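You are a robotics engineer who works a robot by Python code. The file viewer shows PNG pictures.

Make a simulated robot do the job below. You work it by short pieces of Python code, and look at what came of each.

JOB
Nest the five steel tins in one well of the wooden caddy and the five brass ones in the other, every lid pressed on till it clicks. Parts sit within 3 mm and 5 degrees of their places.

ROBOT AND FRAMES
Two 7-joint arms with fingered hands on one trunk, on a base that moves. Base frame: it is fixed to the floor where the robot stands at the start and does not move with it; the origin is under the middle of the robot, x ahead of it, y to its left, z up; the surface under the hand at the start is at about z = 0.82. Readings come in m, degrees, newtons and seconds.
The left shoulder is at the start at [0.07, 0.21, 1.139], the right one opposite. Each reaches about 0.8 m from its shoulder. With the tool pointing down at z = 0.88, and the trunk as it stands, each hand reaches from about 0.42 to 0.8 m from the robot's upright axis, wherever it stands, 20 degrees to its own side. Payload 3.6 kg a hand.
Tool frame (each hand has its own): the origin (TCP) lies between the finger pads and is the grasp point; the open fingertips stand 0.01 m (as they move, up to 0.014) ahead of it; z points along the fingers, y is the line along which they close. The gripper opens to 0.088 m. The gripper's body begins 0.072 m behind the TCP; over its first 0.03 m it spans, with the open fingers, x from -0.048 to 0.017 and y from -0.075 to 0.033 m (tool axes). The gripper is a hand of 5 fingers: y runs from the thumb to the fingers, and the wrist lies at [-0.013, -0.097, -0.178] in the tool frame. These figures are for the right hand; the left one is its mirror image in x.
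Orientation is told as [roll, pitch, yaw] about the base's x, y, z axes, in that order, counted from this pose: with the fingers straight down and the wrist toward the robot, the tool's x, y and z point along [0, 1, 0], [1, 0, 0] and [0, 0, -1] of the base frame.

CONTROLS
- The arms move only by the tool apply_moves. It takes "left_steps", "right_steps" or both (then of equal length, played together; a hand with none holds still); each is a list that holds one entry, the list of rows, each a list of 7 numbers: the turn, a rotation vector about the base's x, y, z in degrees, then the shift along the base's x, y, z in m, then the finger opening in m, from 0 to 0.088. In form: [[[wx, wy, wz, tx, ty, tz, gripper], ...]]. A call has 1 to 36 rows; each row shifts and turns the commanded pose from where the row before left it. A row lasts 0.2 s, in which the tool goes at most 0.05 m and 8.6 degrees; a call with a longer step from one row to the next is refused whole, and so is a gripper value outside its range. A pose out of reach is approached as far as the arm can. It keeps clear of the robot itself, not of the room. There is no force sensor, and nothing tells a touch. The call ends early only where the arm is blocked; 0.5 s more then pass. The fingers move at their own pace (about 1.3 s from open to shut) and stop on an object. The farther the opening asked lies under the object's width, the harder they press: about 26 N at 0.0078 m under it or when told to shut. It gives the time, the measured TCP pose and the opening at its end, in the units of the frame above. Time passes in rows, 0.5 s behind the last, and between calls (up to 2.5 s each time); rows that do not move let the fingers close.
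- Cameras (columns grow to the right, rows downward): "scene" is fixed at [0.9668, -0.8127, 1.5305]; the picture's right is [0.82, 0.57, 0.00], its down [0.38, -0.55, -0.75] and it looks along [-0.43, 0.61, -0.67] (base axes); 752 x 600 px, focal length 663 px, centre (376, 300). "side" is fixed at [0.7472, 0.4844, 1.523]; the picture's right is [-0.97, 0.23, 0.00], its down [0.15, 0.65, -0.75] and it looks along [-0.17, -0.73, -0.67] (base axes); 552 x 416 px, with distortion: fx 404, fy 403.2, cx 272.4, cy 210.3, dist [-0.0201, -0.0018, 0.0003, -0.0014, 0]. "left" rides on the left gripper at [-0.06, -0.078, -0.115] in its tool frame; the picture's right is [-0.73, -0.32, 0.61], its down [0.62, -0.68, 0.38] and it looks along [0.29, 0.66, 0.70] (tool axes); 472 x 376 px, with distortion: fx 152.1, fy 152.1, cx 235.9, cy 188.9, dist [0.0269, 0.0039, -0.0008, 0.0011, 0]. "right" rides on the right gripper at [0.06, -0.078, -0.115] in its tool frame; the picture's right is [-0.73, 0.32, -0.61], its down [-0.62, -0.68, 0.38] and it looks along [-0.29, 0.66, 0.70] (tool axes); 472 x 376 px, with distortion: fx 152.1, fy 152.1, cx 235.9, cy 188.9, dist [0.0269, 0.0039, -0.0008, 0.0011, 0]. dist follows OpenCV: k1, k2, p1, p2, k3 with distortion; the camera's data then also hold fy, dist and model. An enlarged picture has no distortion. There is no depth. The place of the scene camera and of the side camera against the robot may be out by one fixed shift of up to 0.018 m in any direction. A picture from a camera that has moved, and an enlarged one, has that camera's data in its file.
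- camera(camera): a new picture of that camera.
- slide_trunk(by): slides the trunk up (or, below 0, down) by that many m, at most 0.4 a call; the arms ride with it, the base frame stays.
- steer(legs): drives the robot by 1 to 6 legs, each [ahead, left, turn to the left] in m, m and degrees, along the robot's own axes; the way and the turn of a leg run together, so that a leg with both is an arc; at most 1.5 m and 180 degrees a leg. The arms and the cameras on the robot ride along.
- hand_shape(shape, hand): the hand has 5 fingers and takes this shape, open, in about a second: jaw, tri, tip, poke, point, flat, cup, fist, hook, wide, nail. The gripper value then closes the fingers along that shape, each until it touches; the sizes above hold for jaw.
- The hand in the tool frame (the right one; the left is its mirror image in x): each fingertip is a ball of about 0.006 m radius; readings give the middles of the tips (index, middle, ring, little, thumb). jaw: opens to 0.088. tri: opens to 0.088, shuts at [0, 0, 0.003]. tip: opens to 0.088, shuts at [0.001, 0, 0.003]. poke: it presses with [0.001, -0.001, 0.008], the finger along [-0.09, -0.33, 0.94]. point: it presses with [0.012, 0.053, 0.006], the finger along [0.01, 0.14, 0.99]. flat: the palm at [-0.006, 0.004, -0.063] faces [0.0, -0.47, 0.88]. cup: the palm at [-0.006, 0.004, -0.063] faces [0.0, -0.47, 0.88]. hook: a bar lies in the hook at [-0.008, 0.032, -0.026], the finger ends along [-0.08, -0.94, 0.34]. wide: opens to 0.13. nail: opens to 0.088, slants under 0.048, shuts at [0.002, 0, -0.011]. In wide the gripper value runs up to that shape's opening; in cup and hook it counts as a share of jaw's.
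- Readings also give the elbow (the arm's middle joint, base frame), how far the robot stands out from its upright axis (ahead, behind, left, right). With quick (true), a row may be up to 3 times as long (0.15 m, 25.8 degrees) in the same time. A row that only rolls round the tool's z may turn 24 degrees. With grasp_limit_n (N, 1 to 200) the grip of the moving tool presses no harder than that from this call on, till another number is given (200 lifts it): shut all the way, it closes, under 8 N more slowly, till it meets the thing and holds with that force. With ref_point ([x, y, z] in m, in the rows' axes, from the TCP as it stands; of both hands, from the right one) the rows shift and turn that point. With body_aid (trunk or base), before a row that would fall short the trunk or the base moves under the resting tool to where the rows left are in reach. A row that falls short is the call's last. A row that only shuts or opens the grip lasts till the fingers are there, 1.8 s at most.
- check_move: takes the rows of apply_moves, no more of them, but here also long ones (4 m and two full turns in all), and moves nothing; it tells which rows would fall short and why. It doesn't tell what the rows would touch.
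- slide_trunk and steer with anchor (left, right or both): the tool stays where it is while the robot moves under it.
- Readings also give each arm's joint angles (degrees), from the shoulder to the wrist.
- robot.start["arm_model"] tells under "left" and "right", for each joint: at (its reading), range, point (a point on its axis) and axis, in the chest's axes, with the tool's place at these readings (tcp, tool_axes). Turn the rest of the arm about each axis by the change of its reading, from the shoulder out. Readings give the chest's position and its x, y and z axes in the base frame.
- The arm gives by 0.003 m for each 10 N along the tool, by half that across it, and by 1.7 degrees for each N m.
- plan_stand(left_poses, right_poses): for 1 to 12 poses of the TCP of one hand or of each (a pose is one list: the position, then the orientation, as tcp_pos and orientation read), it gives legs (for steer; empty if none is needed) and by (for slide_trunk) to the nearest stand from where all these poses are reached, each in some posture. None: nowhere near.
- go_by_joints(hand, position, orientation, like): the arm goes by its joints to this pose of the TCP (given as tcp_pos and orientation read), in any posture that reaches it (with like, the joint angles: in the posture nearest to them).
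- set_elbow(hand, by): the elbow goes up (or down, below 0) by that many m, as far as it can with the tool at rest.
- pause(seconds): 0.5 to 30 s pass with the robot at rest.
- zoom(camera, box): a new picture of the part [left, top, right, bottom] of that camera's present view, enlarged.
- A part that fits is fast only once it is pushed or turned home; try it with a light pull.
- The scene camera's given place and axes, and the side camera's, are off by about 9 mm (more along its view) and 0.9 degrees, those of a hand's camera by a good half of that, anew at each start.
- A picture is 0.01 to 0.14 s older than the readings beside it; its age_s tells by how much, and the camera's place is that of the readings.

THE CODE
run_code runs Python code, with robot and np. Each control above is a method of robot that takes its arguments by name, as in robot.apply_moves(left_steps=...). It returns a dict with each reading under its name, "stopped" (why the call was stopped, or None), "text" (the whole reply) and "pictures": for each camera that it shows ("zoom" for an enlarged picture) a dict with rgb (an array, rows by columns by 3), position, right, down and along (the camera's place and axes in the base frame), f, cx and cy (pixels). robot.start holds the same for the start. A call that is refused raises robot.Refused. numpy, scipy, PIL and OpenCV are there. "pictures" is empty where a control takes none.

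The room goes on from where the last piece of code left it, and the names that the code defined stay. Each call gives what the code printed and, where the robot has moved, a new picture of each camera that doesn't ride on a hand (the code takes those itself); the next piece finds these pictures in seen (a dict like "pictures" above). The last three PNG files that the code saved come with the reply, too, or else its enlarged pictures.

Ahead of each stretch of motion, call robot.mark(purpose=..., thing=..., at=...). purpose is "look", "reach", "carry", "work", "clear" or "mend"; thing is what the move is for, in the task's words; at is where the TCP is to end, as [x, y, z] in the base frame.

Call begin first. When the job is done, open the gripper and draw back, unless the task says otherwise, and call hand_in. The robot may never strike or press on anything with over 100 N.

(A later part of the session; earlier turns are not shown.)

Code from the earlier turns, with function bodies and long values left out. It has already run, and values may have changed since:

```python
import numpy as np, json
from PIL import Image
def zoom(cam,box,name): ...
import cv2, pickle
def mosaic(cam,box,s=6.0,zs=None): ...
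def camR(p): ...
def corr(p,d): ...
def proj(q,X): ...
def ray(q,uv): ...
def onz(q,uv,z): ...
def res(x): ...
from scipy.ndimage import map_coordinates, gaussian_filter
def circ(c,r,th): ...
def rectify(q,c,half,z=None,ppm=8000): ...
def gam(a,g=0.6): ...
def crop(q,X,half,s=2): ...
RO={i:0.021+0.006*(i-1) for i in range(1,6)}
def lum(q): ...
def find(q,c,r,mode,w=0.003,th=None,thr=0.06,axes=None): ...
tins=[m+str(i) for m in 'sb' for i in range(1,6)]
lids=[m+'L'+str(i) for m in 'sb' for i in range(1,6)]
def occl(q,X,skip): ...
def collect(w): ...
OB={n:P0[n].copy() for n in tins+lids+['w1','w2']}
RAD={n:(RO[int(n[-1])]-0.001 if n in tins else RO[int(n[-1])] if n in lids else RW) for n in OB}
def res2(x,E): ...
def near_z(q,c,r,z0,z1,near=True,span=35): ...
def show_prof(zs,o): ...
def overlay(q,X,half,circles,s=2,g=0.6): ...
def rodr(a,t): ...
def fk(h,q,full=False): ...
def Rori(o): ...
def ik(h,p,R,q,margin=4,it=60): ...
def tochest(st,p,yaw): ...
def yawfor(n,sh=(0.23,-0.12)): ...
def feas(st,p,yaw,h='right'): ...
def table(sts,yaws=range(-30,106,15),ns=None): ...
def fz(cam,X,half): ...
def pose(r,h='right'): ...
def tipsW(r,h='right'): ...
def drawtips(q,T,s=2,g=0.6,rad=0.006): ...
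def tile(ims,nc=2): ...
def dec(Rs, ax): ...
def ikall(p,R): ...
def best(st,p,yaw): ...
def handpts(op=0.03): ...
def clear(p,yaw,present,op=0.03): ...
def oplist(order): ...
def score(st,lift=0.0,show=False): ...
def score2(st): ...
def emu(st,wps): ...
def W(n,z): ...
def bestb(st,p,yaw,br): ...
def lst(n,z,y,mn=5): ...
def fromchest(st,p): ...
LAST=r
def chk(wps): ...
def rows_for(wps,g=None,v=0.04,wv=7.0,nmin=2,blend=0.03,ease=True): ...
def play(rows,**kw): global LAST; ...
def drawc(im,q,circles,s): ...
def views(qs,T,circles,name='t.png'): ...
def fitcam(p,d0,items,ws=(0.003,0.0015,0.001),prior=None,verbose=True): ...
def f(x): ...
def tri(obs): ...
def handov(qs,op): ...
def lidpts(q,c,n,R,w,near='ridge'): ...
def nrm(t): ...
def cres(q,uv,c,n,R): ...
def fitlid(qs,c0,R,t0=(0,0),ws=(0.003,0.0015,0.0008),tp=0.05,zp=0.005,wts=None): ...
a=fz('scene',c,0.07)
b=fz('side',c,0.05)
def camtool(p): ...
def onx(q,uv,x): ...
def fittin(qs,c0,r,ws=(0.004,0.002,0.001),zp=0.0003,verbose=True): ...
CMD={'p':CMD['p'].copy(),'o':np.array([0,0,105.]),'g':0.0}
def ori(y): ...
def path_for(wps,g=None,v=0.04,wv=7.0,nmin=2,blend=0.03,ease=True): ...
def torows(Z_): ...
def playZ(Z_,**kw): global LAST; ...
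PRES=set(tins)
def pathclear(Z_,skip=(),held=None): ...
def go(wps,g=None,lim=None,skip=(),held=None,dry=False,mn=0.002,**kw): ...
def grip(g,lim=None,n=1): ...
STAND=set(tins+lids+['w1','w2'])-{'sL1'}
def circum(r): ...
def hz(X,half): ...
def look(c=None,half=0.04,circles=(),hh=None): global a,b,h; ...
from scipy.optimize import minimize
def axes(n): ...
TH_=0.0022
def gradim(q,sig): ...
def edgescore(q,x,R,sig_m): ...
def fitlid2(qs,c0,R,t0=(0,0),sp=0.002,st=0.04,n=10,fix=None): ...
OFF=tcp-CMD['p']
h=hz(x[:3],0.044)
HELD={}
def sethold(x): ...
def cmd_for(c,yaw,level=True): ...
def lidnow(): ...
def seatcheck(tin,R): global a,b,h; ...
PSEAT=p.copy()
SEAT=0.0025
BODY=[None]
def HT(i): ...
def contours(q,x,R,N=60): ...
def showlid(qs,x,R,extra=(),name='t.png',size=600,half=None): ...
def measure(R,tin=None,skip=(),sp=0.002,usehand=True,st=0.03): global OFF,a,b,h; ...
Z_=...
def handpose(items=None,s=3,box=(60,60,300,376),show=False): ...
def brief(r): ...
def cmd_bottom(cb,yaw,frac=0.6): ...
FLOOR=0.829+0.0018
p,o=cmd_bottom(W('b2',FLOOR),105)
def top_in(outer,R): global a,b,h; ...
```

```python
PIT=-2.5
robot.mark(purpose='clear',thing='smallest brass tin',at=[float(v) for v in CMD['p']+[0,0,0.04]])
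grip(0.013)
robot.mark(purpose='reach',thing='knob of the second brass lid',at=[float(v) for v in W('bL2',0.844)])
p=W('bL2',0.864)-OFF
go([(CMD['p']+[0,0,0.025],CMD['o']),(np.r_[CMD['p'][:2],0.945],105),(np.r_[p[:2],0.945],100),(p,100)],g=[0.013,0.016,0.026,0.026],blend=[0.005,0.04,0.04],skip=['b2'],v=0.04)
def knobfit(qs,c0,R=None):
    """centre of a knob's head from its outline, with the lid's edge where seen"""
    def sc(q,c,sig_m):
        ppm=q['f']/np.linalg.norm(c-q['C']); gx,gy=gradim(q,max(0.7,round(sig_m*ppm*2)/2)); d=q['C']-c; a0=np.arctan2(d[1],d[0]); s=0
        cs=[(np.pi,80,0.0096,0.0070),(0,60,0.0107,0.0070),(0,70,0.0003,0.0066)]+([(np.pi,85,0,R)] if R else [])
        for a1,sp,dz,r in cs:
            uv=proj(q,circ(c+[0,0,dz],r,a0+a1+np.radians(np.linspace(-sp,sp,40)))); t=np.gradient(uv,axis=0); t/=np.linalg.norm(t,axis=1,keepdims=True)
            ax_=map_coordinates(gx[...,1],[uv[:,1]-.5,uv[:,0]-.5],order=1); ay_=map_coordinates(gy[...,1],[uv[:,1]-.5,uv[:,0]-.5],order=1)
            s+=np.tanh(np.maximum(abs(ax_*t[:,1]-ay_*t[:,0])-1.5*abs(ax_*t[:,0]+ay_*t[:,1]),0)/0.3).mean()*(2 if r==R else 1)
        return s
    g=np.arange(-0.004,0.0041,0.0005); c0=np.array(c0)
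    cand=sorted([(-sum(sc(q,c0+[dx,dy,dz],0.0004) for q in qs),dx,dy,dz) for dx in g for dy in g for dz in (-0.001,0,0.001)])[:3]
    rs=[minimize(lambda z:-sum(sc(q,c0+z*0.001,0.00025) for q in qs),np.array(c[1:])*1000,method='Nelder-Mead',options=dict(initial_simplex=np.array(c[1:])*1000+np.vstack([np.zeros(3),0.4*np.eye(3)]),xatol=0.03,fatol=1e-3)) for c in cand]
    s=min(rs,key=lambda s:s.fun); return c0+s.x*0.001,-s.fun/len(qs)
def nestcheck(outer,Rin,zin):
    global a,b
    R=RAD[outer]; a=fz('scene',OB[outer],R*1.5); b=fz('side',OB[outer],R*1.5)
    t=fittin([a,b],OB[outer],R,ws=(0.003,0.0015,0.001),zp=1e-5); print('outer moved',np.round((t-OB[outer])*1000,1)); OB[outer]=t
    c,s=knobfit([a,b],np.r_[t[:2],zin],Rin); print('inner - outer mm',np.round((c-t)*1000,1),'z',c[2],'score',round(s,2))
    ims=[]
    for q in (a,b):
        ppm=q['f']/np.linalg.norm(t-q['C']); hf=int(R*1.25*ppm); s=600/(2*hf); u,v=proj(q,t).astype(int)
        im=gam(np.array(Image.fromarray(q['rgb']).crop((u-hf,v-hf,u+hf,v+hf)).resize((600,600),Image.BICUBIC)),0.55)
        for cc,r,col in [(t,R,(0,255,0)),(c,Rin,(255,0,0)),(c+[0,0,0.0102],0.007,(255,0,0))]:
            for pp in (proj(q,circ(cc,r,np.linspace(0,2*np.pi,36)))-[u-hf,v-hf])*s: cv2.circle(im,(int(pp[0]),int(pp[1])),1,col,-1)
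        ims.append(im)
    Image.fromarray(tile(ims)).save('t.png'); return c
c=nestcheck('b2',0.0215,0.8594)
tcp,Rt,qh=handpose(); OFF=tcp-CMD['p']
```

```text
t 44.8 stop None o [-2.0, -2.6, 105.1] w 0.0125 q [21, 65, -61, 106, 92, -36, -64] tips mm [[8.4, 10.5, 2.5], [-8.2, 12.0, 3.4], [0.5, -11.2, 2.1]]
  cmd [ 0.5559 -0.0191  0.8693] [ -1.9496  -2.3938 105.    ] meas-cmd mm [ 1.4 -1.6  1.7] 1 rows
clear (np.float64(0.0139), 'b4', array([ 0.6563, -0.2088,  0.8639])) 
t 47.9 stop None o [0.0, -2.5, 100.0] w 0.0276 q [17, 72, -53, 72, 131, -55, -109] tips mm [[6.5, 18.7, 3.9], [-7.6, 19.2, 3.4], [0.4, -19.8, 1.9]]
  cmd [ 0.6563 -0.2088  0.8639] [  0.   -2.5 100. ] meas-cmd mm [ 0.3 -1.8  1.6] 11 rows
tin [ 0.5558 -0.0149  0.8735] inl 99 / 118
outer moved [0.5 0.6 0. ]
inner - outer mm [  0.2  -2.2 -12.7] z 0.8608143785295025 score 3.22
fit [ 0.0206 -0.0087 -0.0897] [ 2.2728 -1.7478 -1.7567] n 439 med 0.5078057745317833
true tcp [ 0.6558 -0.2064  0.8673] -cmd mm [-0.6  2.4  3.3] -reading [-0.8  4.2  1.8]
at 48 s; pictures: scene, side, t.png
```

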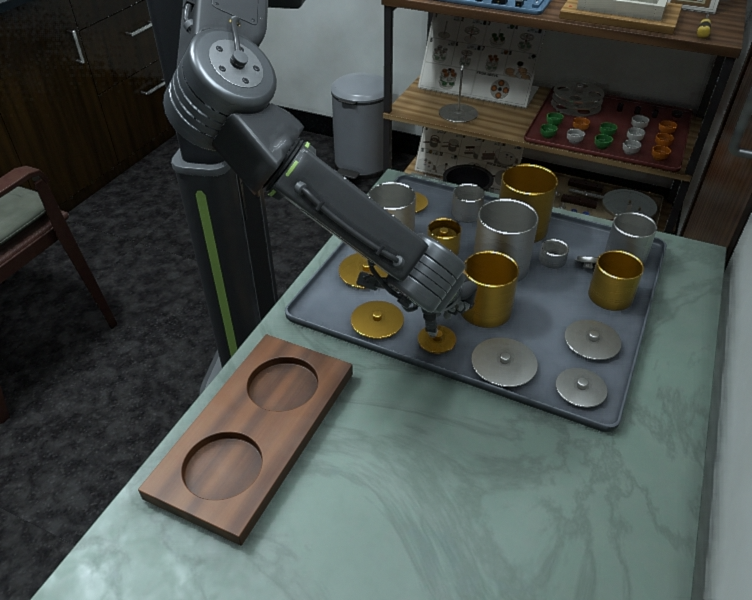

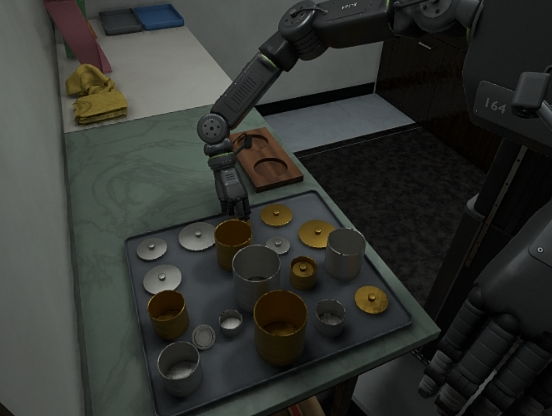

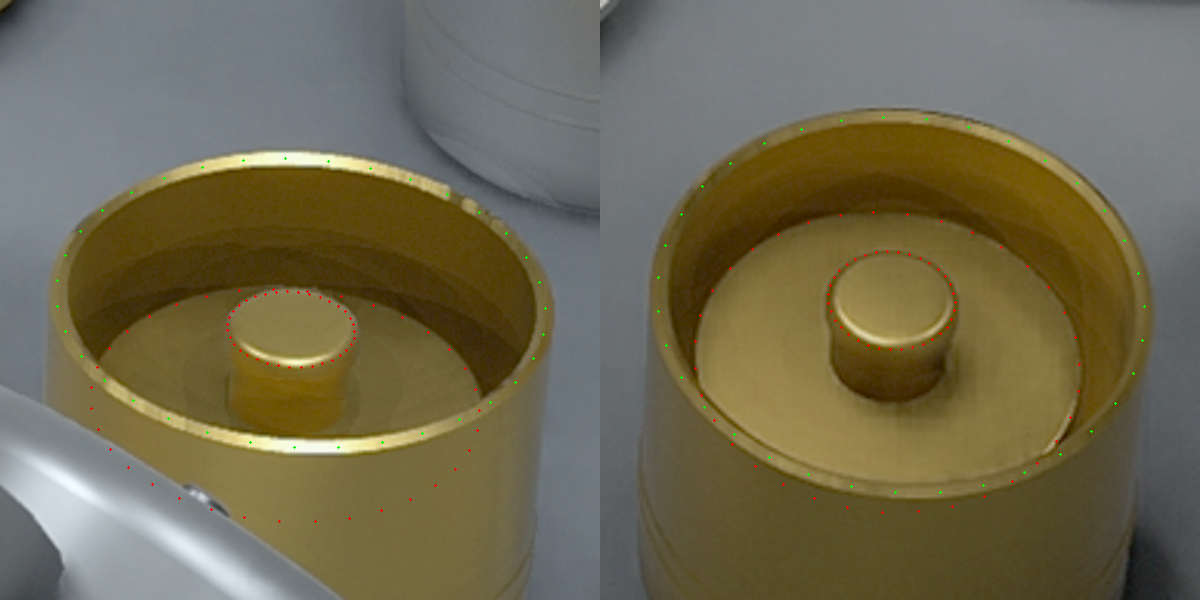

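```python
CIN=c.copy(); FLOOR=0.829+0.0033
robot.mark(purpose='mend',thing='centre the smallest brass tin in the second',at=[float(v) for v in CIN+[0,0,0.0103]])
OFF=np.array([-0.0005,0.0018,0.0005])
p=np.r_[CIN[:2],0.888]-OFF-Rori(ori(105))@np.array([-0.0007,0.0009,0])
go([(np.r_[CMD['p'][:2],0.945],100),(np.r_[p[:2],0.945],105),(p,105)],g=[0.02,0.018,0.018],blend=0.04,skip=['b2'])
tcp,Rt,qh=handpose(); OFF=tcp-CMD['p']
KN=np.array([-0.0007,0.0009,0.0103])     # lid's top centre in the tool frame when well gripped
p=CIN-Rori(ori(105))@KN-OFF
go([(p,105)],g=0.016,v=0.008,skip=['b2'])
grip(0.0,lim=8)
HELD['c']=KN.copy(); HELD['n']=Rori(CMD['o']).T@np.array([0,0,1.])
c=nestcheck('b2',0.0215,0.8608)
```

```text
clear (np.float64(0.0138), 'b4', array([ 0.6563, -0.2088,  0.8639])) 
t 50.6 stop None o [0.1, -2.3, 104.9] w 0.0162 q [22, 66, -60, 108, 92, -39, -61] tips mm [[7.4, 15.0, 2.7], [-7.2, 15.1, 2.9], [0.5, -15.6, 2.7]]
  cmd [ 0.5561 -0.0199  0.8875] [  0.   -2.5 105. ] meas-cmd mm [-1.9  2.  -1. ] 11 rows
fit [ 0.0604  0.0003 -0.0262] [-0.6066 -2.4315  0.9812] n 211 med 0.5052118580807288
true tcp [ 0.5536 -0.0166  0.8879] -cmd mm [-2.6  3.3  0.4] -reading [-0.6  1.3  1.4]
clear (np.float64(0.0133), 's5', array([ 0.5583, -0.0219,  0.8707])) 
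t 51.7 stop None o [0.1, -2.3, 104.9] w 0.0147 q [21, 64, -60, 105, 94, -39, -64] tips mm [[7.6, 14.1, 3.4], [-7.0, 13.7, 3.0], [-0.1, -13.9, 2.7]]
  cmd [ 0.5583 -0.0219  0.8707] [  0.   -2.5 105. ] meas-cmd mm [-0.6 -0.9  2.5] 5 rows
t 53.2 stop None o [0.1, -2.3, 104.9] w 0.0079 q [21, 64, -60, 104, 93, -39, -64] tips mm [[7.6, 9.2, 3.5], [-7.2, 9.4, 3.0], [-0.7, -9.6, 1.9]]
  cmd [ 0.5583 -0.0219  0.8707] [  0.   -2.5 105. ] meas-cmd mm [-1.4 -0.1  1.4] 1 rows
tin [ 0.5565 -0.0163  0.8735] inl 53 / 81
outer moved [ 0.7 -1.5  0. ]
inner - outer mm [ -1.   -4.  -12.4] z 0.8611132783462141 score 0.68
at 53 s; pictures: scene, side, t.png
```

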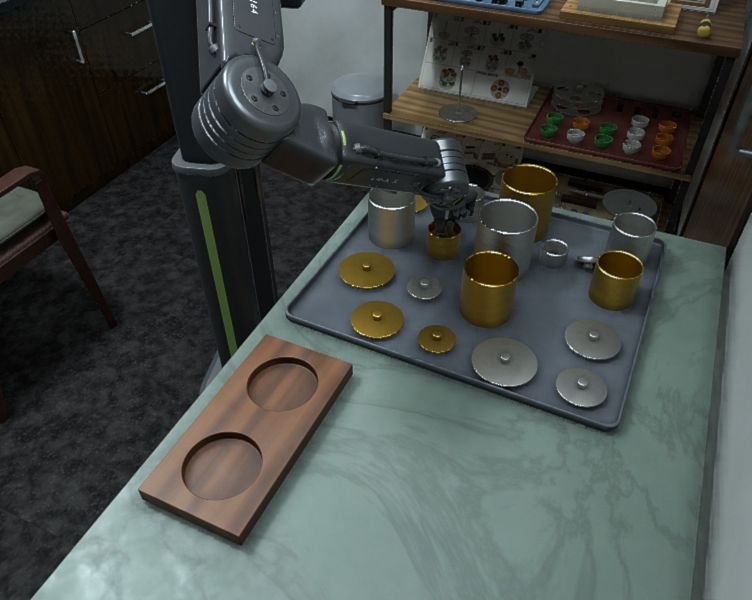

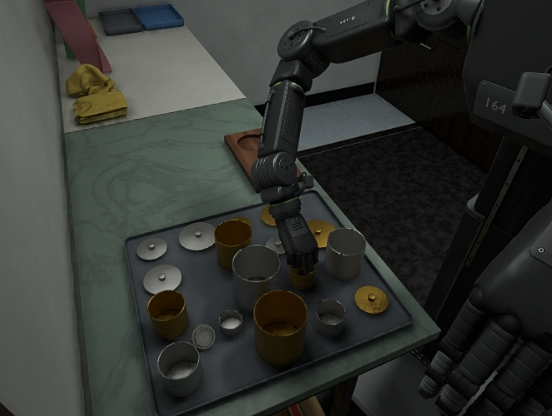

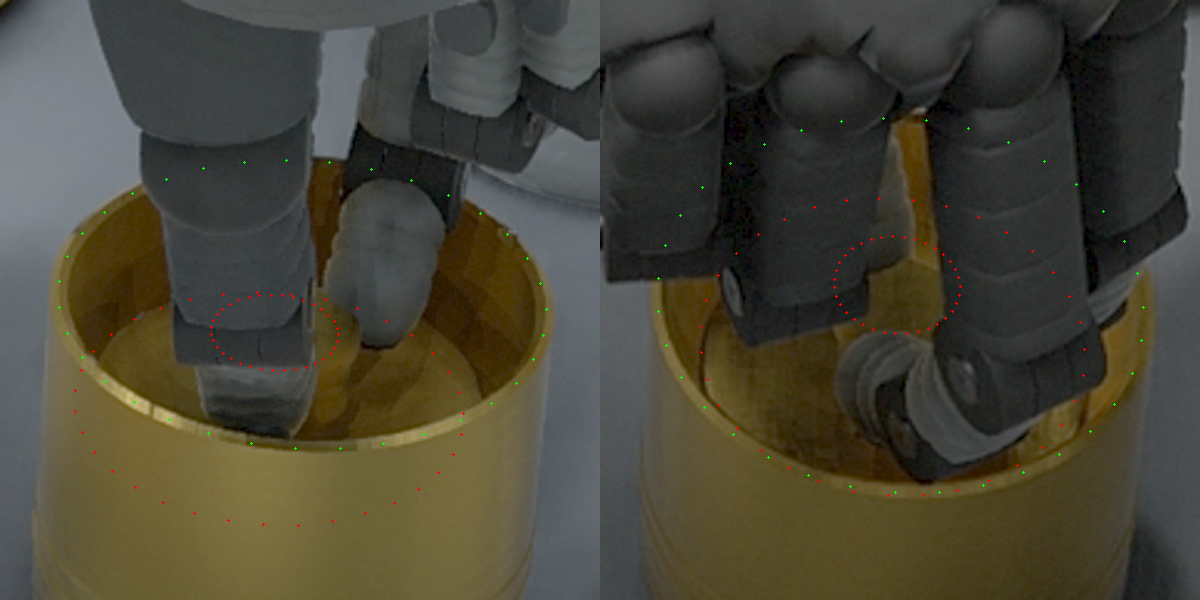

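```python
its=STAND-{'b2'}
t0_,_,_=handpose(its); OFF=t0_-CMD['p']
playZ(path_for([(CMD['p']+[0,0,0.0025],CMD['o']),(CMD['p']+[-0.0002,0.0026,0.0025],CMD['o'])],v=0.002,blend=0.001))
t1_,_,_=handpose(its); OFF=t1_-CMD['p']; print('travel',(t1_-t0_)*1000)
def nestview(outer,Rin,cin):
    global a,b,h
    R=RAD[outer]; a=fz('scene',OB[outer],R*1.5); b=fz('side',OB[outer],R*1.5); h=hz(OB[outer],R*1.3+0.02)
    t=fittin([a,b,h],OB[outer],R,ws=(0.002,0.0012,0.0008),zp=1e-5); print('outer moved',np.round((t-OB[outer])*1000,1)); OB[outer]=t
    print('inner(model) - outer',np.round((cin-t)*1000,1))
    ims=[]
    for q in (a,b,h):
        ppm=q['f']/np.linalg.norm(t-q['C']); hf=int(R*(1.25 if q is not h else 1.5)*ppm); s=600/(2*hf); u,v=proj(q,t).astype(int)
        im=gam(np.array(Image.fromarray(q['rgb']).crop((u-hf,v-hf,u+hf,v+hf)).resize((600,600),Image.BICUBIC)),0.5)
        for cc,r,col in [(t,R,(0,255,0)),(cin,Rin,(255,0,0))]:
            for pp in (proj(q,circ(cc,r,np.linspace(0,2*np.pi,48)))-[u-hf,v-hf])*s: cv2.circle(im,(int(pp[0]),int(pp[1])),1,col,-1)
        ims.append(im)
    Image.fromarray(tile(ims,3)).save('t.png')
nestview('b2',0.0215,lidnow()[:3])
```

```text
fit [ 0.0516 -0.0116 -0.0485] [ 1.3912  0.042  -1.4262] n 162 med 0.4751907862887249
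true tcp [ 0.5566 -0.019   0.8728] -cmd mm [-1.7  2.8  2.2] -reading [-0.3  3.   0.7]
t 54.6 stop None o [0.1, -2.3, 104.9] w 0.0077 q [22, 64, -60, 104, 93, -39, -64] tips mm [[7.6, 9.2, 3.5], [-7.2, 9.4, 3.0], [-0.7, -9.6, 1.9]]
  cmd [ 0.5581 -0.0193  0.8732] [  0.   -2.5 105. ] meas-cmd mm [ 0.6 -0.2 -0.2] 5 rows
fit [ 0.0688  0.0083 -0.0395] [-0.4292  1.1082  1.5393] n 166 med 0.48881062662226465
true tcp [ 0.5573 -0.0162  0.8735] -cmd mm [-0.8  3.1  0.3] -reading [-1.4  3.3  0.5]
travel [0.6616 2.8567 0.6713]
tin [ 0.557  -0.0144  0.8735] inl 67 / 121
outer moved [ 0.5  1.9 -0. ]
inner(model) - outer [  0.6  -0.3 -10.2]
at 55 s; pictures: scene, side, t.png
```

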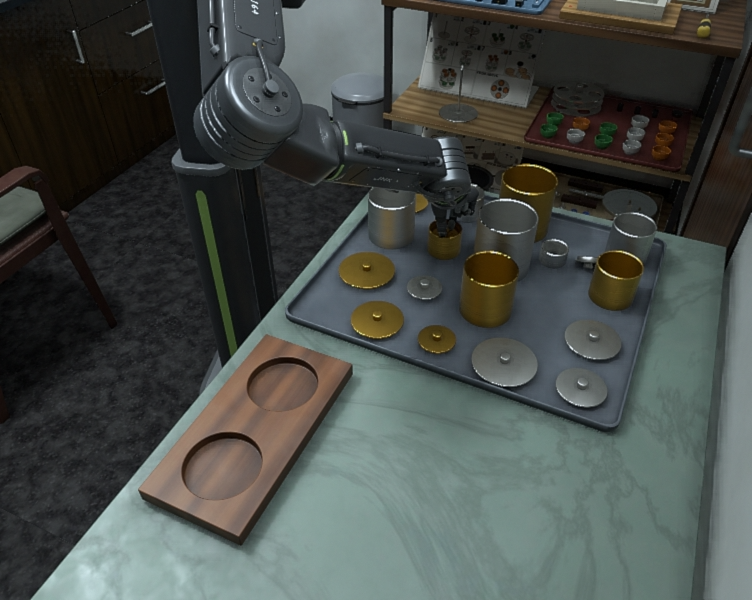

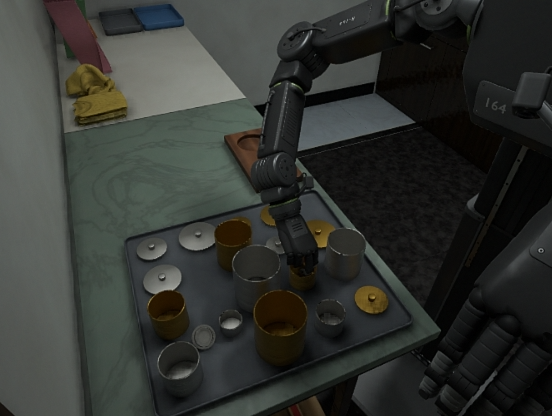

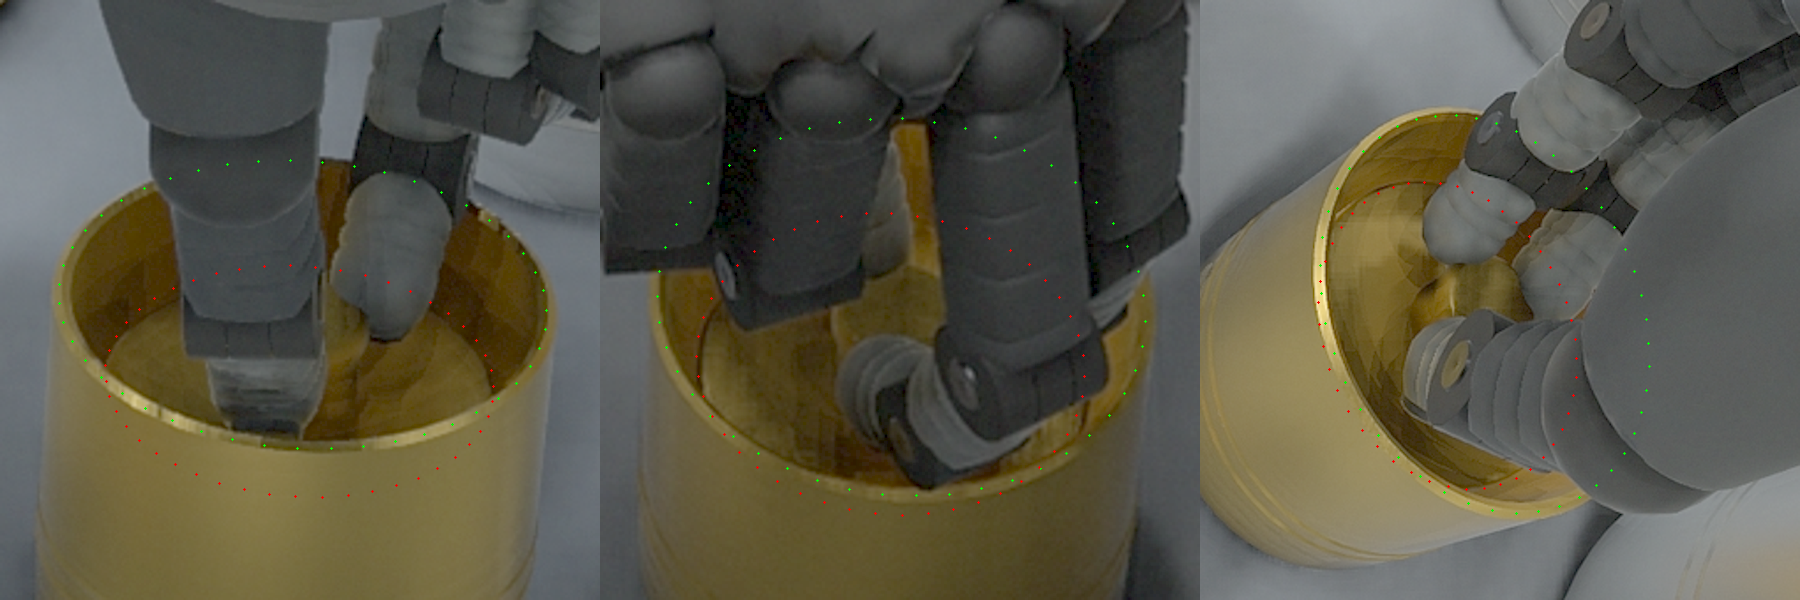

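```python
def innerfit(qs,c0,R,outer):
    def sc(q,c,sig_m):
        ppm=q['f']/np.linalg.norm(c-q['C']); gx,gy=gradim(q,max(0.7,round(sig_m*ppm*2)/2)); X=circ(c,R,np.linspace(0,2*np.pi,120))
        d=q['C']-X; Y=X+d*((OB[outer][2]-c[2])/d[:,2])[:,None]; vis=np.linalg.norm(Y[:,:2]-OB[outer][:2],axis=1)<RAD[outer]-0.002
        uv=proj(q,X); t=np.gradient(uv,axis=0); t/=np.linalg.norm(t,axis=1,keepdims=True)
        ax_=map_coordinates(gx[...,1],[uv[:,1]-.5,uv[:,0]-.5],order=1); ay_=map_coordinates(gy[...,1],[uv[:,1]-.5,uv[:,0]-.5],order=1)
        return (vis*np.tanh(np.maximum(abs(ax_*t[:,1]-ay_*t[:,0])-1.5*abs(ax_*t[:,0]+ay_*t[:,1]),0)/0.3)).mean()
    g=np.arange(-0.003,0.0031,0.0005); c0=np.array(c0)
    cand=sorted([(-sum(sc(q,c0+[dx,dy,dz],0.0004) for q in qs),dx,dy,dz) for dx in g for dy in g for dz in (-0.002,-0.001,0,0.001,0.002)])[:4]
    rs=[minimize(lambda z:-sum(sc(q,c0+z*0.001,0.00025) for q in qs),np.array(c[1:])*1000,method='Nelder-Mead',options=dict(initial_simplex=np.array(c[1:])*1000+np.vstack([np.zeros(3),0.4*np.eye(3)]),xatol=0.03,fatol=1e-3)) for c in cand]
    s=min(rs,key=lambda s:s.fun); c=c0+s.x*0.001; print('inner - outer mm',np.round((c-OB[outer])*1000,1),[round(sc(q,c,0.00025),2) for q in qs]); return c
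c=innerfit([a,b,h],lidnow()[:3]-[0,0,0.001],0.0215,'b2')
```

```text
inner - outer mm [  0.4  -0.2 -11.8] [np.float64(0.13), np.float64(0.05), np.float64(0.11)]
at 55 s; pictures: none, as the robot has not moved
```

```python
robot.mark(purpose='clear',thing='smallest brass tin',at=[float(v) for v in CMD['p']+[0,0,0.04]])
grip(0.013)
robot.mark(purpose='reach',thing='knob of the second brass lid',at=[float(v) for v in W('bL2',0.844)])
OFF=np.array([-0.0006,0.0024,0.002])
p=W('bL2',0.862)-OFF-Rori(ori(100))@(KN*[1,1,0])
go([(CMD['p']+[0,0,0.025],CMD['o']),(np.r_[CMD['p'][:2],0.945],105),(np.r_[p[:2],0.945],100),(p,100)],g=[0.013,0.016,0.026,0.026],blend=[0.005,0.04,0.04],skip=['b2'],v=0.04)
c=nestcheck('b2',0.0215,0.8608)
tcp,Rt,qh=handpose(); OFF=tcp-CMD['p']
```

```text
t 55.4 stop None o [0.1, -2.3, 104.9] w 0.0111 q [22, 64, -60, 104, 93, -39, -64] tips mm [[7.2, 11.4, 3.7], [-8.3, 12.7, 2.8], [0.1, -11.3, 2.7]]
  cmd [ 0.5581 -0.0193  0.8732] [  0.   -2.5 105. ] meas-cmd mm [ 0.4 -0.4  0.1] 1 rows
clear (np.float64(0.0125), 's5', array([ 0.5581, -0.0193,  0.8732])) 
t 58.2 stop None o [0.2, -2.8, 100.1] w 0.0239 q [17, 71, -53, 71, 131, -55, -110] tips mm [[7.2, 19.0, 2.9], [-7.3, 19.3, 2.7], [0.5, -19.2, 2.9]]
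  cmd [ 0.6559 -0.2104  0.86  ] [  0.   -2.5 100. ] meas-cmd mm [-1.6 -0.2 -0.7] 11 rows
tin [ 0.557  -0.0141  0.8735] inl 95 / 122
outer moved [0.  0.3 0. ]
inner - outer mm [ -0.   -0.4 -12.2] z 0.8613148581577795 score 3.39
fit [ 0.0249 -0.0632 -0.0111] [-1.0272 -2.3912  1.6526] n 434 med 0.4875202244969369
true tcp [ 0.6533 -0.2059  0.8613] -cmd mm [-2.6  4.5  1.3] -reading [-1.   4.7  2. ]
at 58 s; pictures: scene, side, t.png
```

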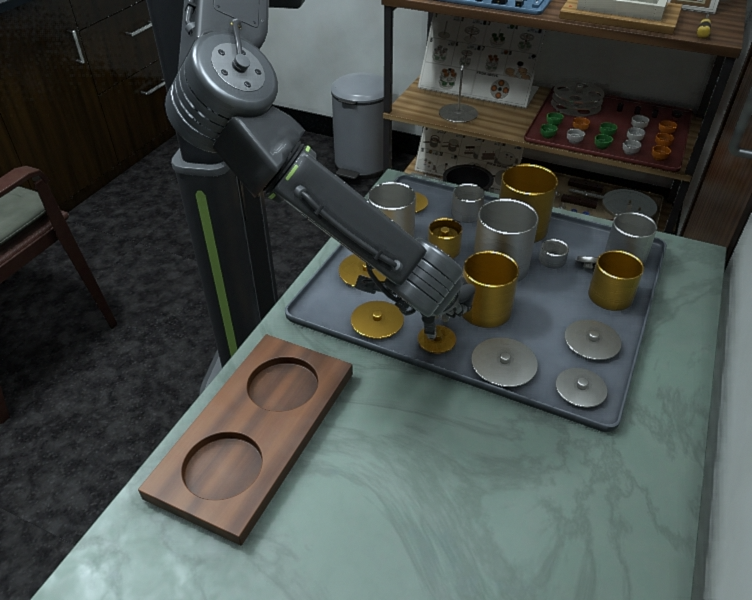

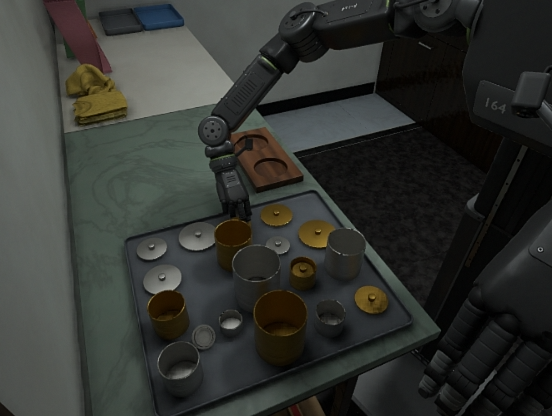

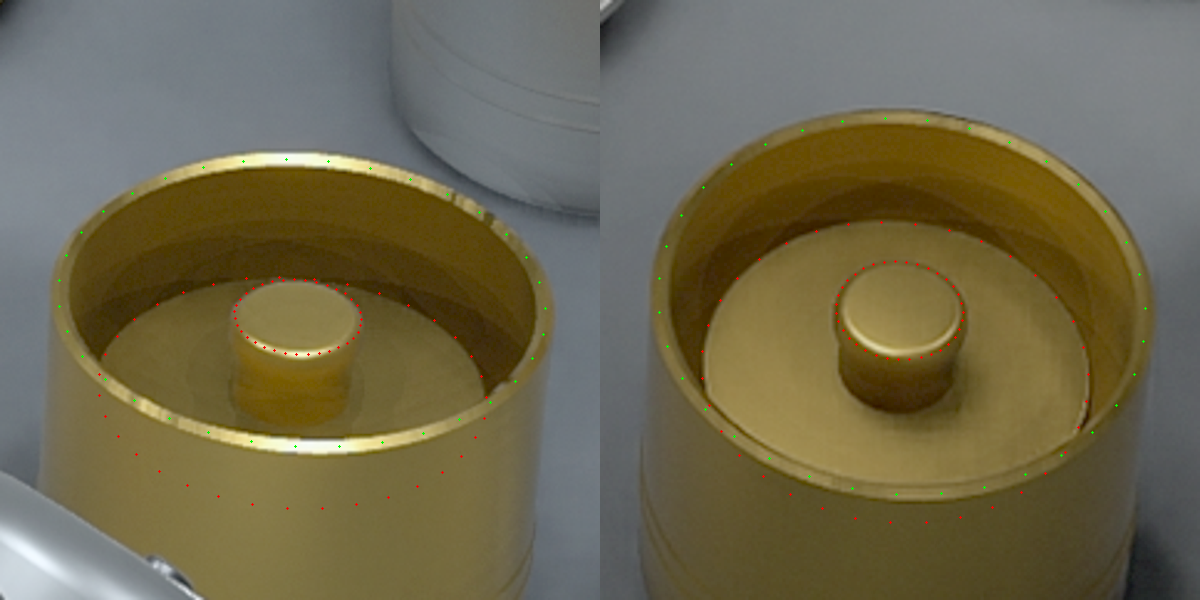

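```python
FLOOR=0.829+0.0036; NEST={'b1':(c-OB['b2'])[:2]}
LTOP=0.8355
def RL(n): return RO[int(n[-1])]+0.0005
def pick(L,yaw,lim=8):
    o=ori(yaw); p=np.r_[OB[L][:2],LTOP-0.0009]-Rori(o)@KN-OFF
    go([(np.r_[p[:2],CMD['p'][2]-0.005],o),(p,o)],g=0.024,v=0.010,blend=0.003)
    grip(0.0,lim=lim); cc=circum(LAST); print('circum',cc)
    HELD['c']=KN.copy(); HELD['n']=Rori(o).T@np.array([0,0,1.]); BODY[0]=None; STAND.discard(L)
    assert 0.003<LAST['right_width']<0.012 and 10<cc[1]<14, 'grip doubtful'
def to_tin(L,tin,yaw,zc,via=(),v=0.035):
    p,o=cmd_for(OB[tin]+[0,0,0.013],yaw); y0=CMD['o'].copy()
    robot.mark(purpose='carry',thing=NAME[L]+' onto its tin',at=[float(v_) for v_ in p-[0,0,0.0105]])
    go([(np.r_[CMD['p'][:2],zc],y0)]+list(via)+[(np.r_[p[:2],zc],o),(p,o)],blend=0.035,skip=[tin],held=(RL(L),0.019),v=v)
    assert LAST['right_width']>0.003,'lid lost'
    return measure(RL(L),tin,skip=[tin])
ORD=['','smallest','second','third','fourth','largest']
NAME={m+k+str(i):'%s %s %s'%(ORD[i],{'s':'steel','b':'brass'}[m],{'':'tin','L':'lid'}[k]) for m in 'sb' for k in ('','L') for i in range(1,6)}
pick('bL2',100)
x=to_tin('bL2','b2',105,0.955)
```

```text
clear (np.float64(0.014), 'b4', array([ 0.6559, -0.2104,  0.86  ])) 
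t 59.4 stop None o [0.2, -2.8, 100.1] w 0.0231 q [18, 68, -53, 67, 131, -56, -112] tips mm [[7.1, 18.3, 3.4], [-6.8, 18.4, 3.0], [0.6, -18.6, 2.9]]
  cmd [ 0.658  -0.2129  0.8435] [  0.   -2.5 100. ] meas-cmd mm [-0.2  1.4 -0. ] 4 rows
t 61.1 stop None o [0.1, -2.7, 100.1] w 0.0066 q [18, 68, -53, 67, 131, -56, -112] tips mm [[7.0, 8.5, 3.7], [-6.8, 10.2, 3.0], [-0.8, -10.2, 1.9]]
  cmd [ 0.658  -0.2129  0.8435] [  0.   -2.5 100. ] meas-cmd mm [-0.5  1.2 -0.3] 1 rows
circum (array([-0.9,  0.8]), np.float64(11.0))
clear (np.float64(0.0147), 's5', array([ 0.5593, -0.02  ,  0.8954])) (np.float64(0.0233), 's5', array([ 0.5712, -0.0433,  0.9538]))
t 64.3 stop None o [0.1, -2.5, 104.9] w 0.0056 q [22, 67, -59, 108, 93, -40, -61] tips mm [[7.4, 8.3, 3.4], [-6.8, 10.2, 3.0], [0.5, -11.5, 2.8]]
  cmd [ 0.5593 -0.02    0.8954] [  0.   -2.5 105. ] meas-cmd mm [ 0.6 -0.4  0.9] 13 rows
fit [ 0.0506 -0.0238 -0.0999] [ 0.5984  2.4581 -0.9262] n 201 med 0.44604598564822784
true tcp [ 0.559  -0.0172  0.8967] -cmd mm [-0.3  2.8  1.3] -reading [-0.9  3.2  0.4]
lid [ 0.5591 -0.0165  0.8854] tilt deg [-1.2 -0.3] scores [np.float64(0.61), np.float64(0.49), np.float64(0.59)] runner-up d mm [np.float64(0.0), np.float64(0.0), np.float64(0.4)]
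lid in tool mm [-0.2  0.2 11.3] change [ 0.5 -0.7  1. ]
top - tin mm [ 2.  -2.4 12. ] bottom - tin [ 2.2 -2.3  4. ]
at 64 s; pictures: scene, side, t.png
```

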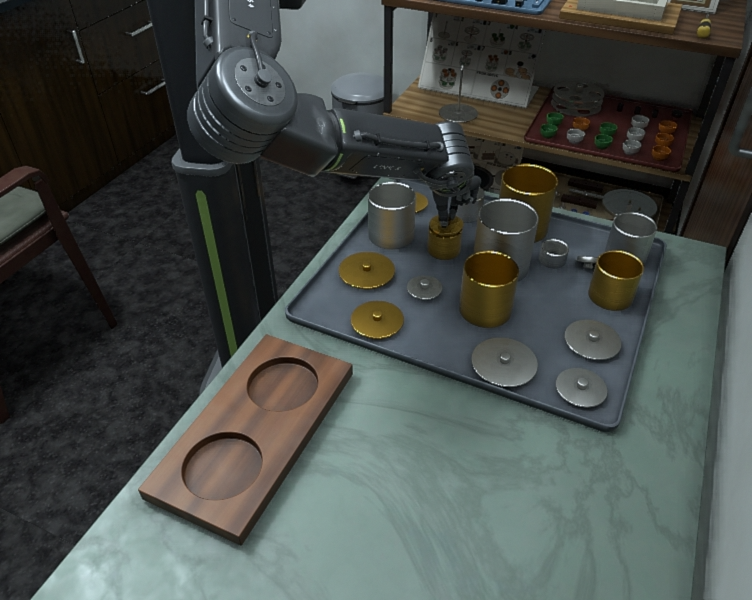

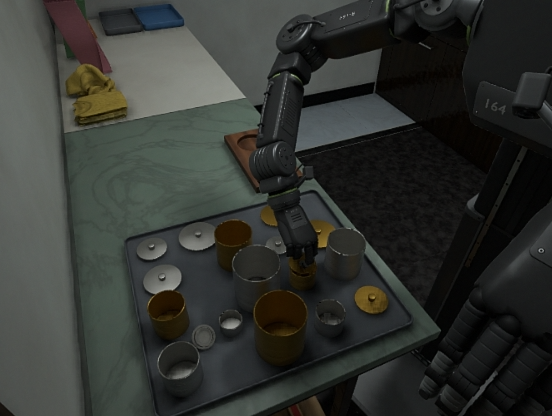

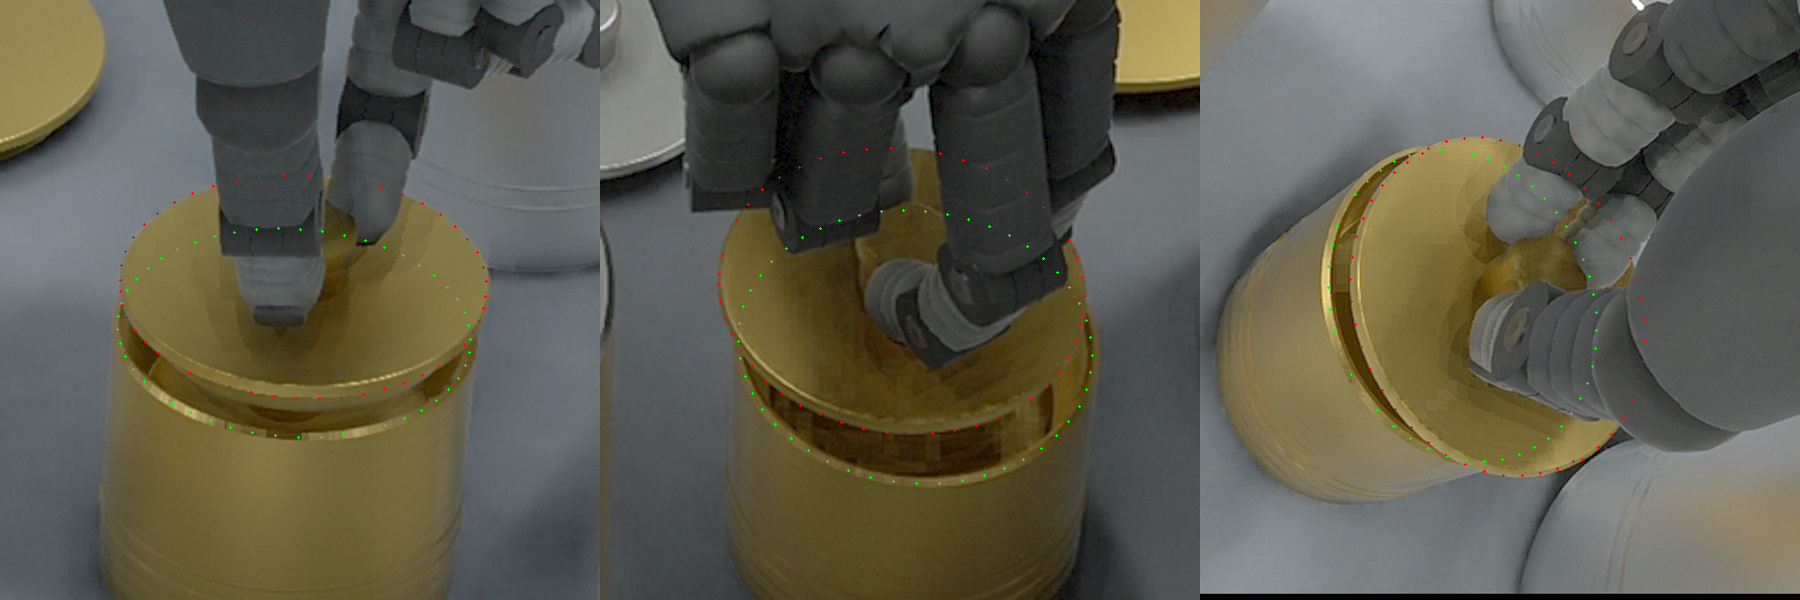

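```python
def press(tin,yaw,over=0.0105,level=True):
    global PSEAT
    p,o=cmd_for(OB[tin]+[0,0,SEAT],yaw,level=level); slip=max(0,HELD['c'][2]-0.0100); PSEAT=p-[0,0,slip]
    robot.mark(purpose='work',thing='press the '+NAME[tin[0]+'L'+tin[1]]+' on',at=[float(v) for v in p])
    Z1=path_for([(p+[0,0,0.0065],o),(PSEAT-[0,0,over],o)],v=0.004,blend=0.002)
    playZ(np.vstack([Z1,Z1[-1:]]))
    seam(tin)
def seam(tin):
    global a,b
    R=RL(tin); c=OB[tin]+[0,0,SEAT]; ims=[]
    a=fz('scene',c,R*1.3); b=fz('side',c,R*1.3); h=hz(c,R*1.2+0.025)
    for q in (a,b,h):
        ppm=q['f']/np.linalg.norm(c-q['C']); hf=int((R*1.15+0.006)*ppm*(1.25 if q is h else 1)); u,v=proj(q,c-[0,0,0.005]).astype(int)
        ims.append(gam(np.array(Image.fromarray(q['rgb']).crop((u-hf,v-hf,u+hf,v+hf)).resize((560,560),Image.BICUBIC)),0.55))
    Image.fromarray(tile(ims,3)).save('t2.png')
def pull(tin,up=0.009,lim=None):
    i=int(tin[1]); robot.mark(purpose='work',thing='light pull on the '+NAME[tin[0]+'L'+tin[1]],at=[float(v) for v in PSEAT+[0,0,up]])
    playZ(path_for([(PSEAT+[0,0,up],CMD['o'])],v=0.005),**({} if lim is None else dict(grasp_limit_n=lim)))
    BODY[0]=HT(i); HELD['c'][2]=0.0101; HELD['n']=Rori(CMD['o']).T@np.array([0,0,1.])
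    return measure(RL(tin),None,skip=[tin])
press('b2',105)
```

```text
t 66.6 stop None o [1.3, -2.3, 104.8] w 0.0076 q [22, 64, -59, 105, 94, -42, -62] tips mm [[7.1, 7.2, 3.9], [-8.2, 9.6, 2.9], [-0.4, -10.8, 2.2]]
  cmd [ 0.5575 -0.0176  0.8742] [  1.2275  -2.4788 105.    ] meas-cmd mm [-0.4  0.8  9.4] 9 rows
at 67 s; pictures: scene, side, t2.png
```

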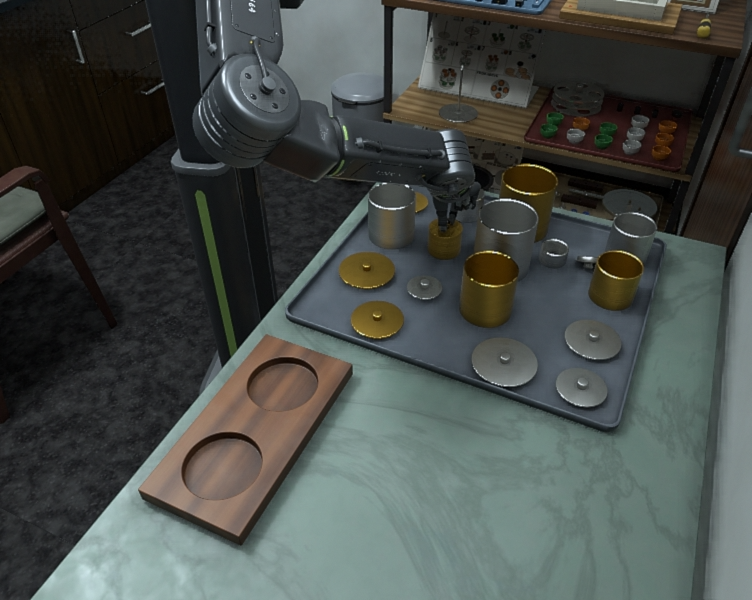

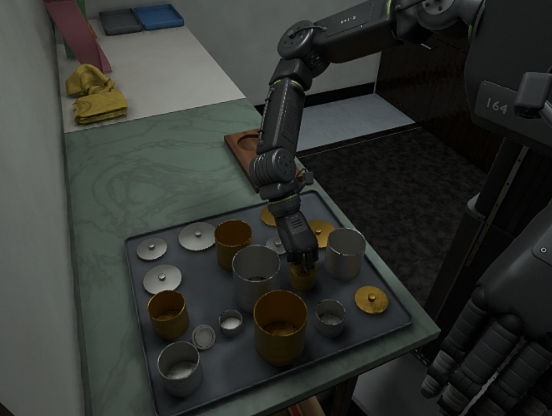

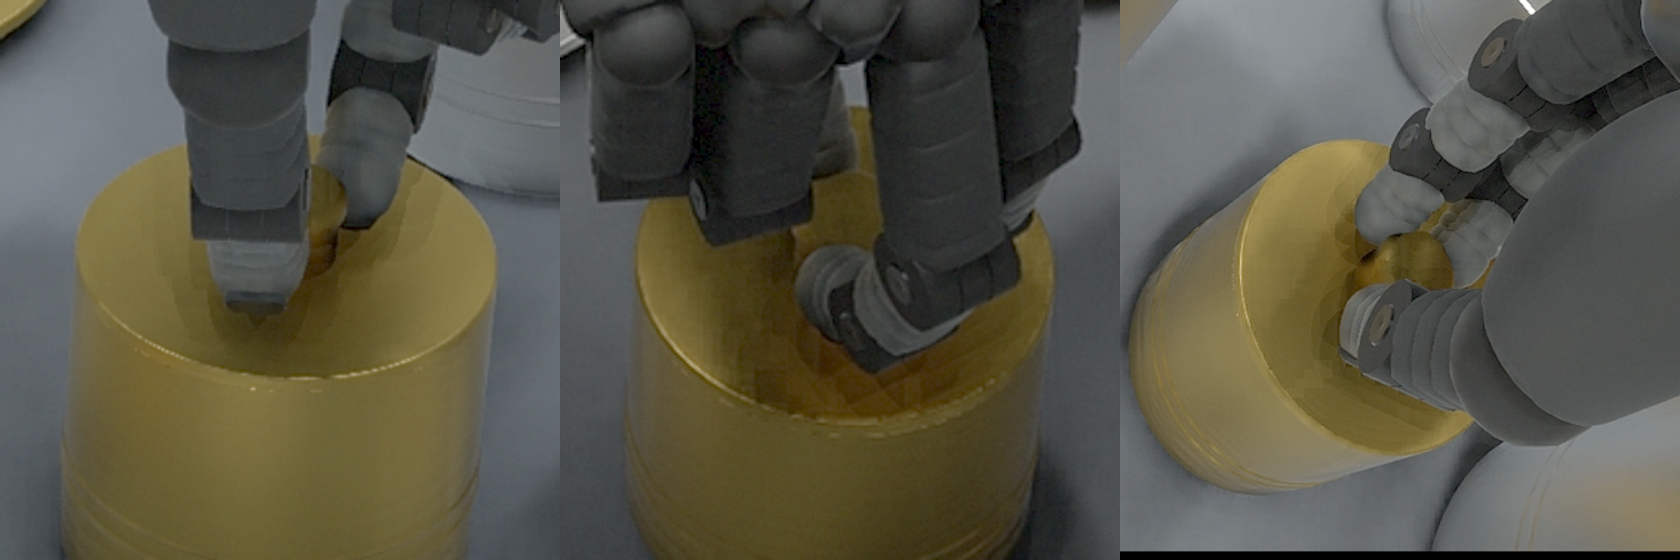

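```python
x=pull('b2',lim=11); print(circum(LAST))
STAND.discard('b2'); PRES.discard('b2')
p,o=cmd_for(OB['b3']+[0,0,HT(2)+0.006],45); print(p,o)
Z_=go([(np.r_[CMD['p'][:2],1.005],105),(np.r_[p[:2],1.005],o),(p,o)],blend=[0.035,0.035],skip=['b3'],held=(0.0275,0.060),v=0.026,dry=True)
```

```text
t 68.1 stop None o [1.4, -2.6, 104.8] w 0.0055 q [22, 66, -59, 108, 94, -42, -61] tips mm [[8.4, 7.7, 4.4], [-6.6, 9.5, 3.1], [-0.2, -11.6, 3.3]]
  cmd [ 0.5575 -0.0176  0.8937] [  1.2275  -2.4788 105.    ] meas-cmd mm [0.5 1.2 0.1] 6 rows
fit [ 0.041  -0.0093 -0.0757] [-0.808  -0.651   0.9941] n 183 med 0.49184733164931077
true tcp [ 0.5564 -0.0142  0.894 ] -cmd mm [-1.2  3.4  0.4] -reading [-1.6  2.2  0.2]
lid [ 0.5561 -0.0133  0.8834] tilt deg [ 1.7 -0.4] scores [np.float64(1.21), np.float64(0.91), np.float64(1.11)] runner-up d mm [np.float64(0.0), np.float64(0.1), np.float64(0.1)]
lid in tool mm [-0.2  0.4 10.6] change [0.  0.2 0.5]
(array([-0.1, -0.1]), np.float64(11.5))
[0.8307 0.0249 0.9549] [-0.3109 -1.6571 45.    ]
clear (np.float64(0.0143), 's5', array([ 0.5575, -0.0176,  0.8953])) (np.float64(0.0139), 's5', array([ 0.5772, -0.0145,  1.0002]))
NOT MOVED: every row is in reach 18 rows
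at 68 s; pictures: scene, side, t.png
```

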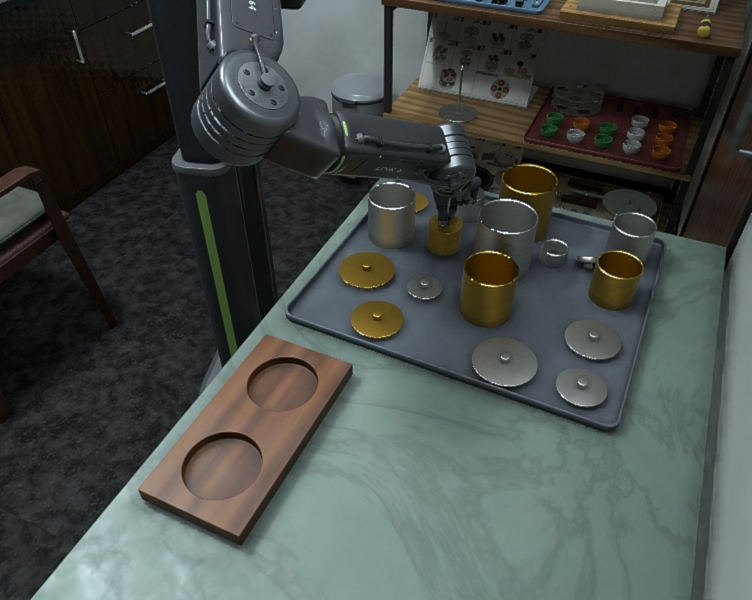

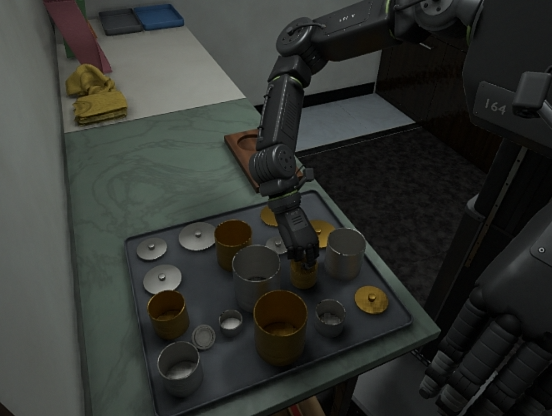

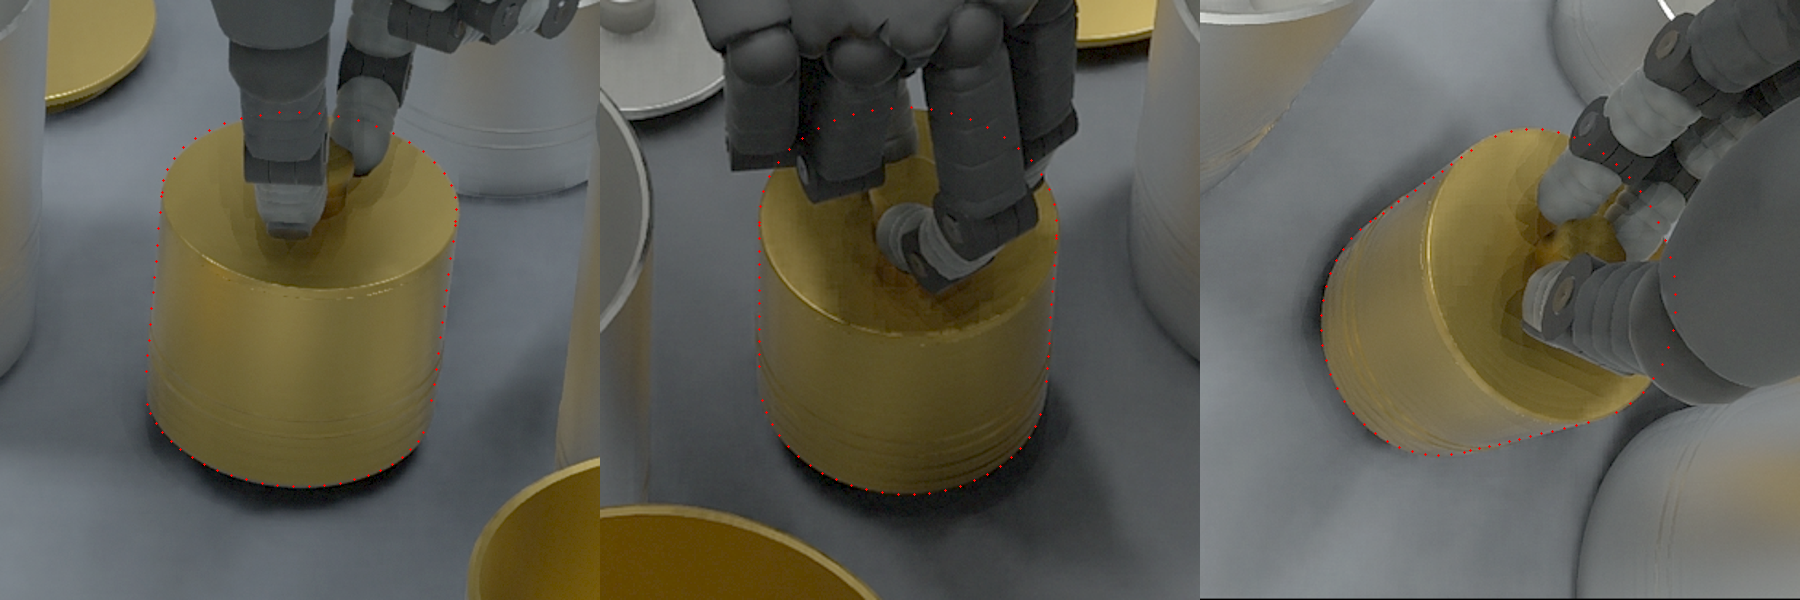

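```python
robot.mark(purpose='carry',thing='second brass tin into the third',at=[float(v) for v in W('b3',0.89)])
playZ(Z_); print(circum(LAST))
x=measure(0.0275,'b3',skip=['b3'],st=0.05)
```

```text
t 72.7 stop None o [-0.4, -1.7, 45.2] w 0.0059 q [46, 46, -54, 73, 62, -44, 0] tips mm [[6.3, 7.5, 3.0], [-7.4, 10.0, 3.6], [0.2, -9.5, 1.6]]
  cmd [0.8307 0.0249 0.9549] [-0.3109 -1.6571 45.    ] meas-cmd mm [-0.8 -0.1  0.6] 18 rows
(array([-2. ,  0.9]), np.float64(10.6))
fit [ 0.3561 -0.1825 -0.0617] [-1.4352  0.2097 -2.4363] n 210 med 0.33455628074271204
true tcp [0.827  0.0268 0.956 ] -cmd mm [-3.7  1.9  1.1] -reading [-2.9  2.   0.5]
lid [0.8292 0.0271 0.945 ] tilt deg [1.  1.1] scores [np.float64(1.31), np.float64(0.94), np.float64(1.23)] runner-up d mm [np.float64(0.0), np.float64(0.3), np.float64(0.2)]
lid in tool mm [-1.3  1.4 11. ] change [-1.1  1.   0.4]
top - tin mm [-1.  -1.6 53.1] bottom - tin [-1.9 -2.5  6.3]
at 73 s; pictures: scene, side, t.png
```

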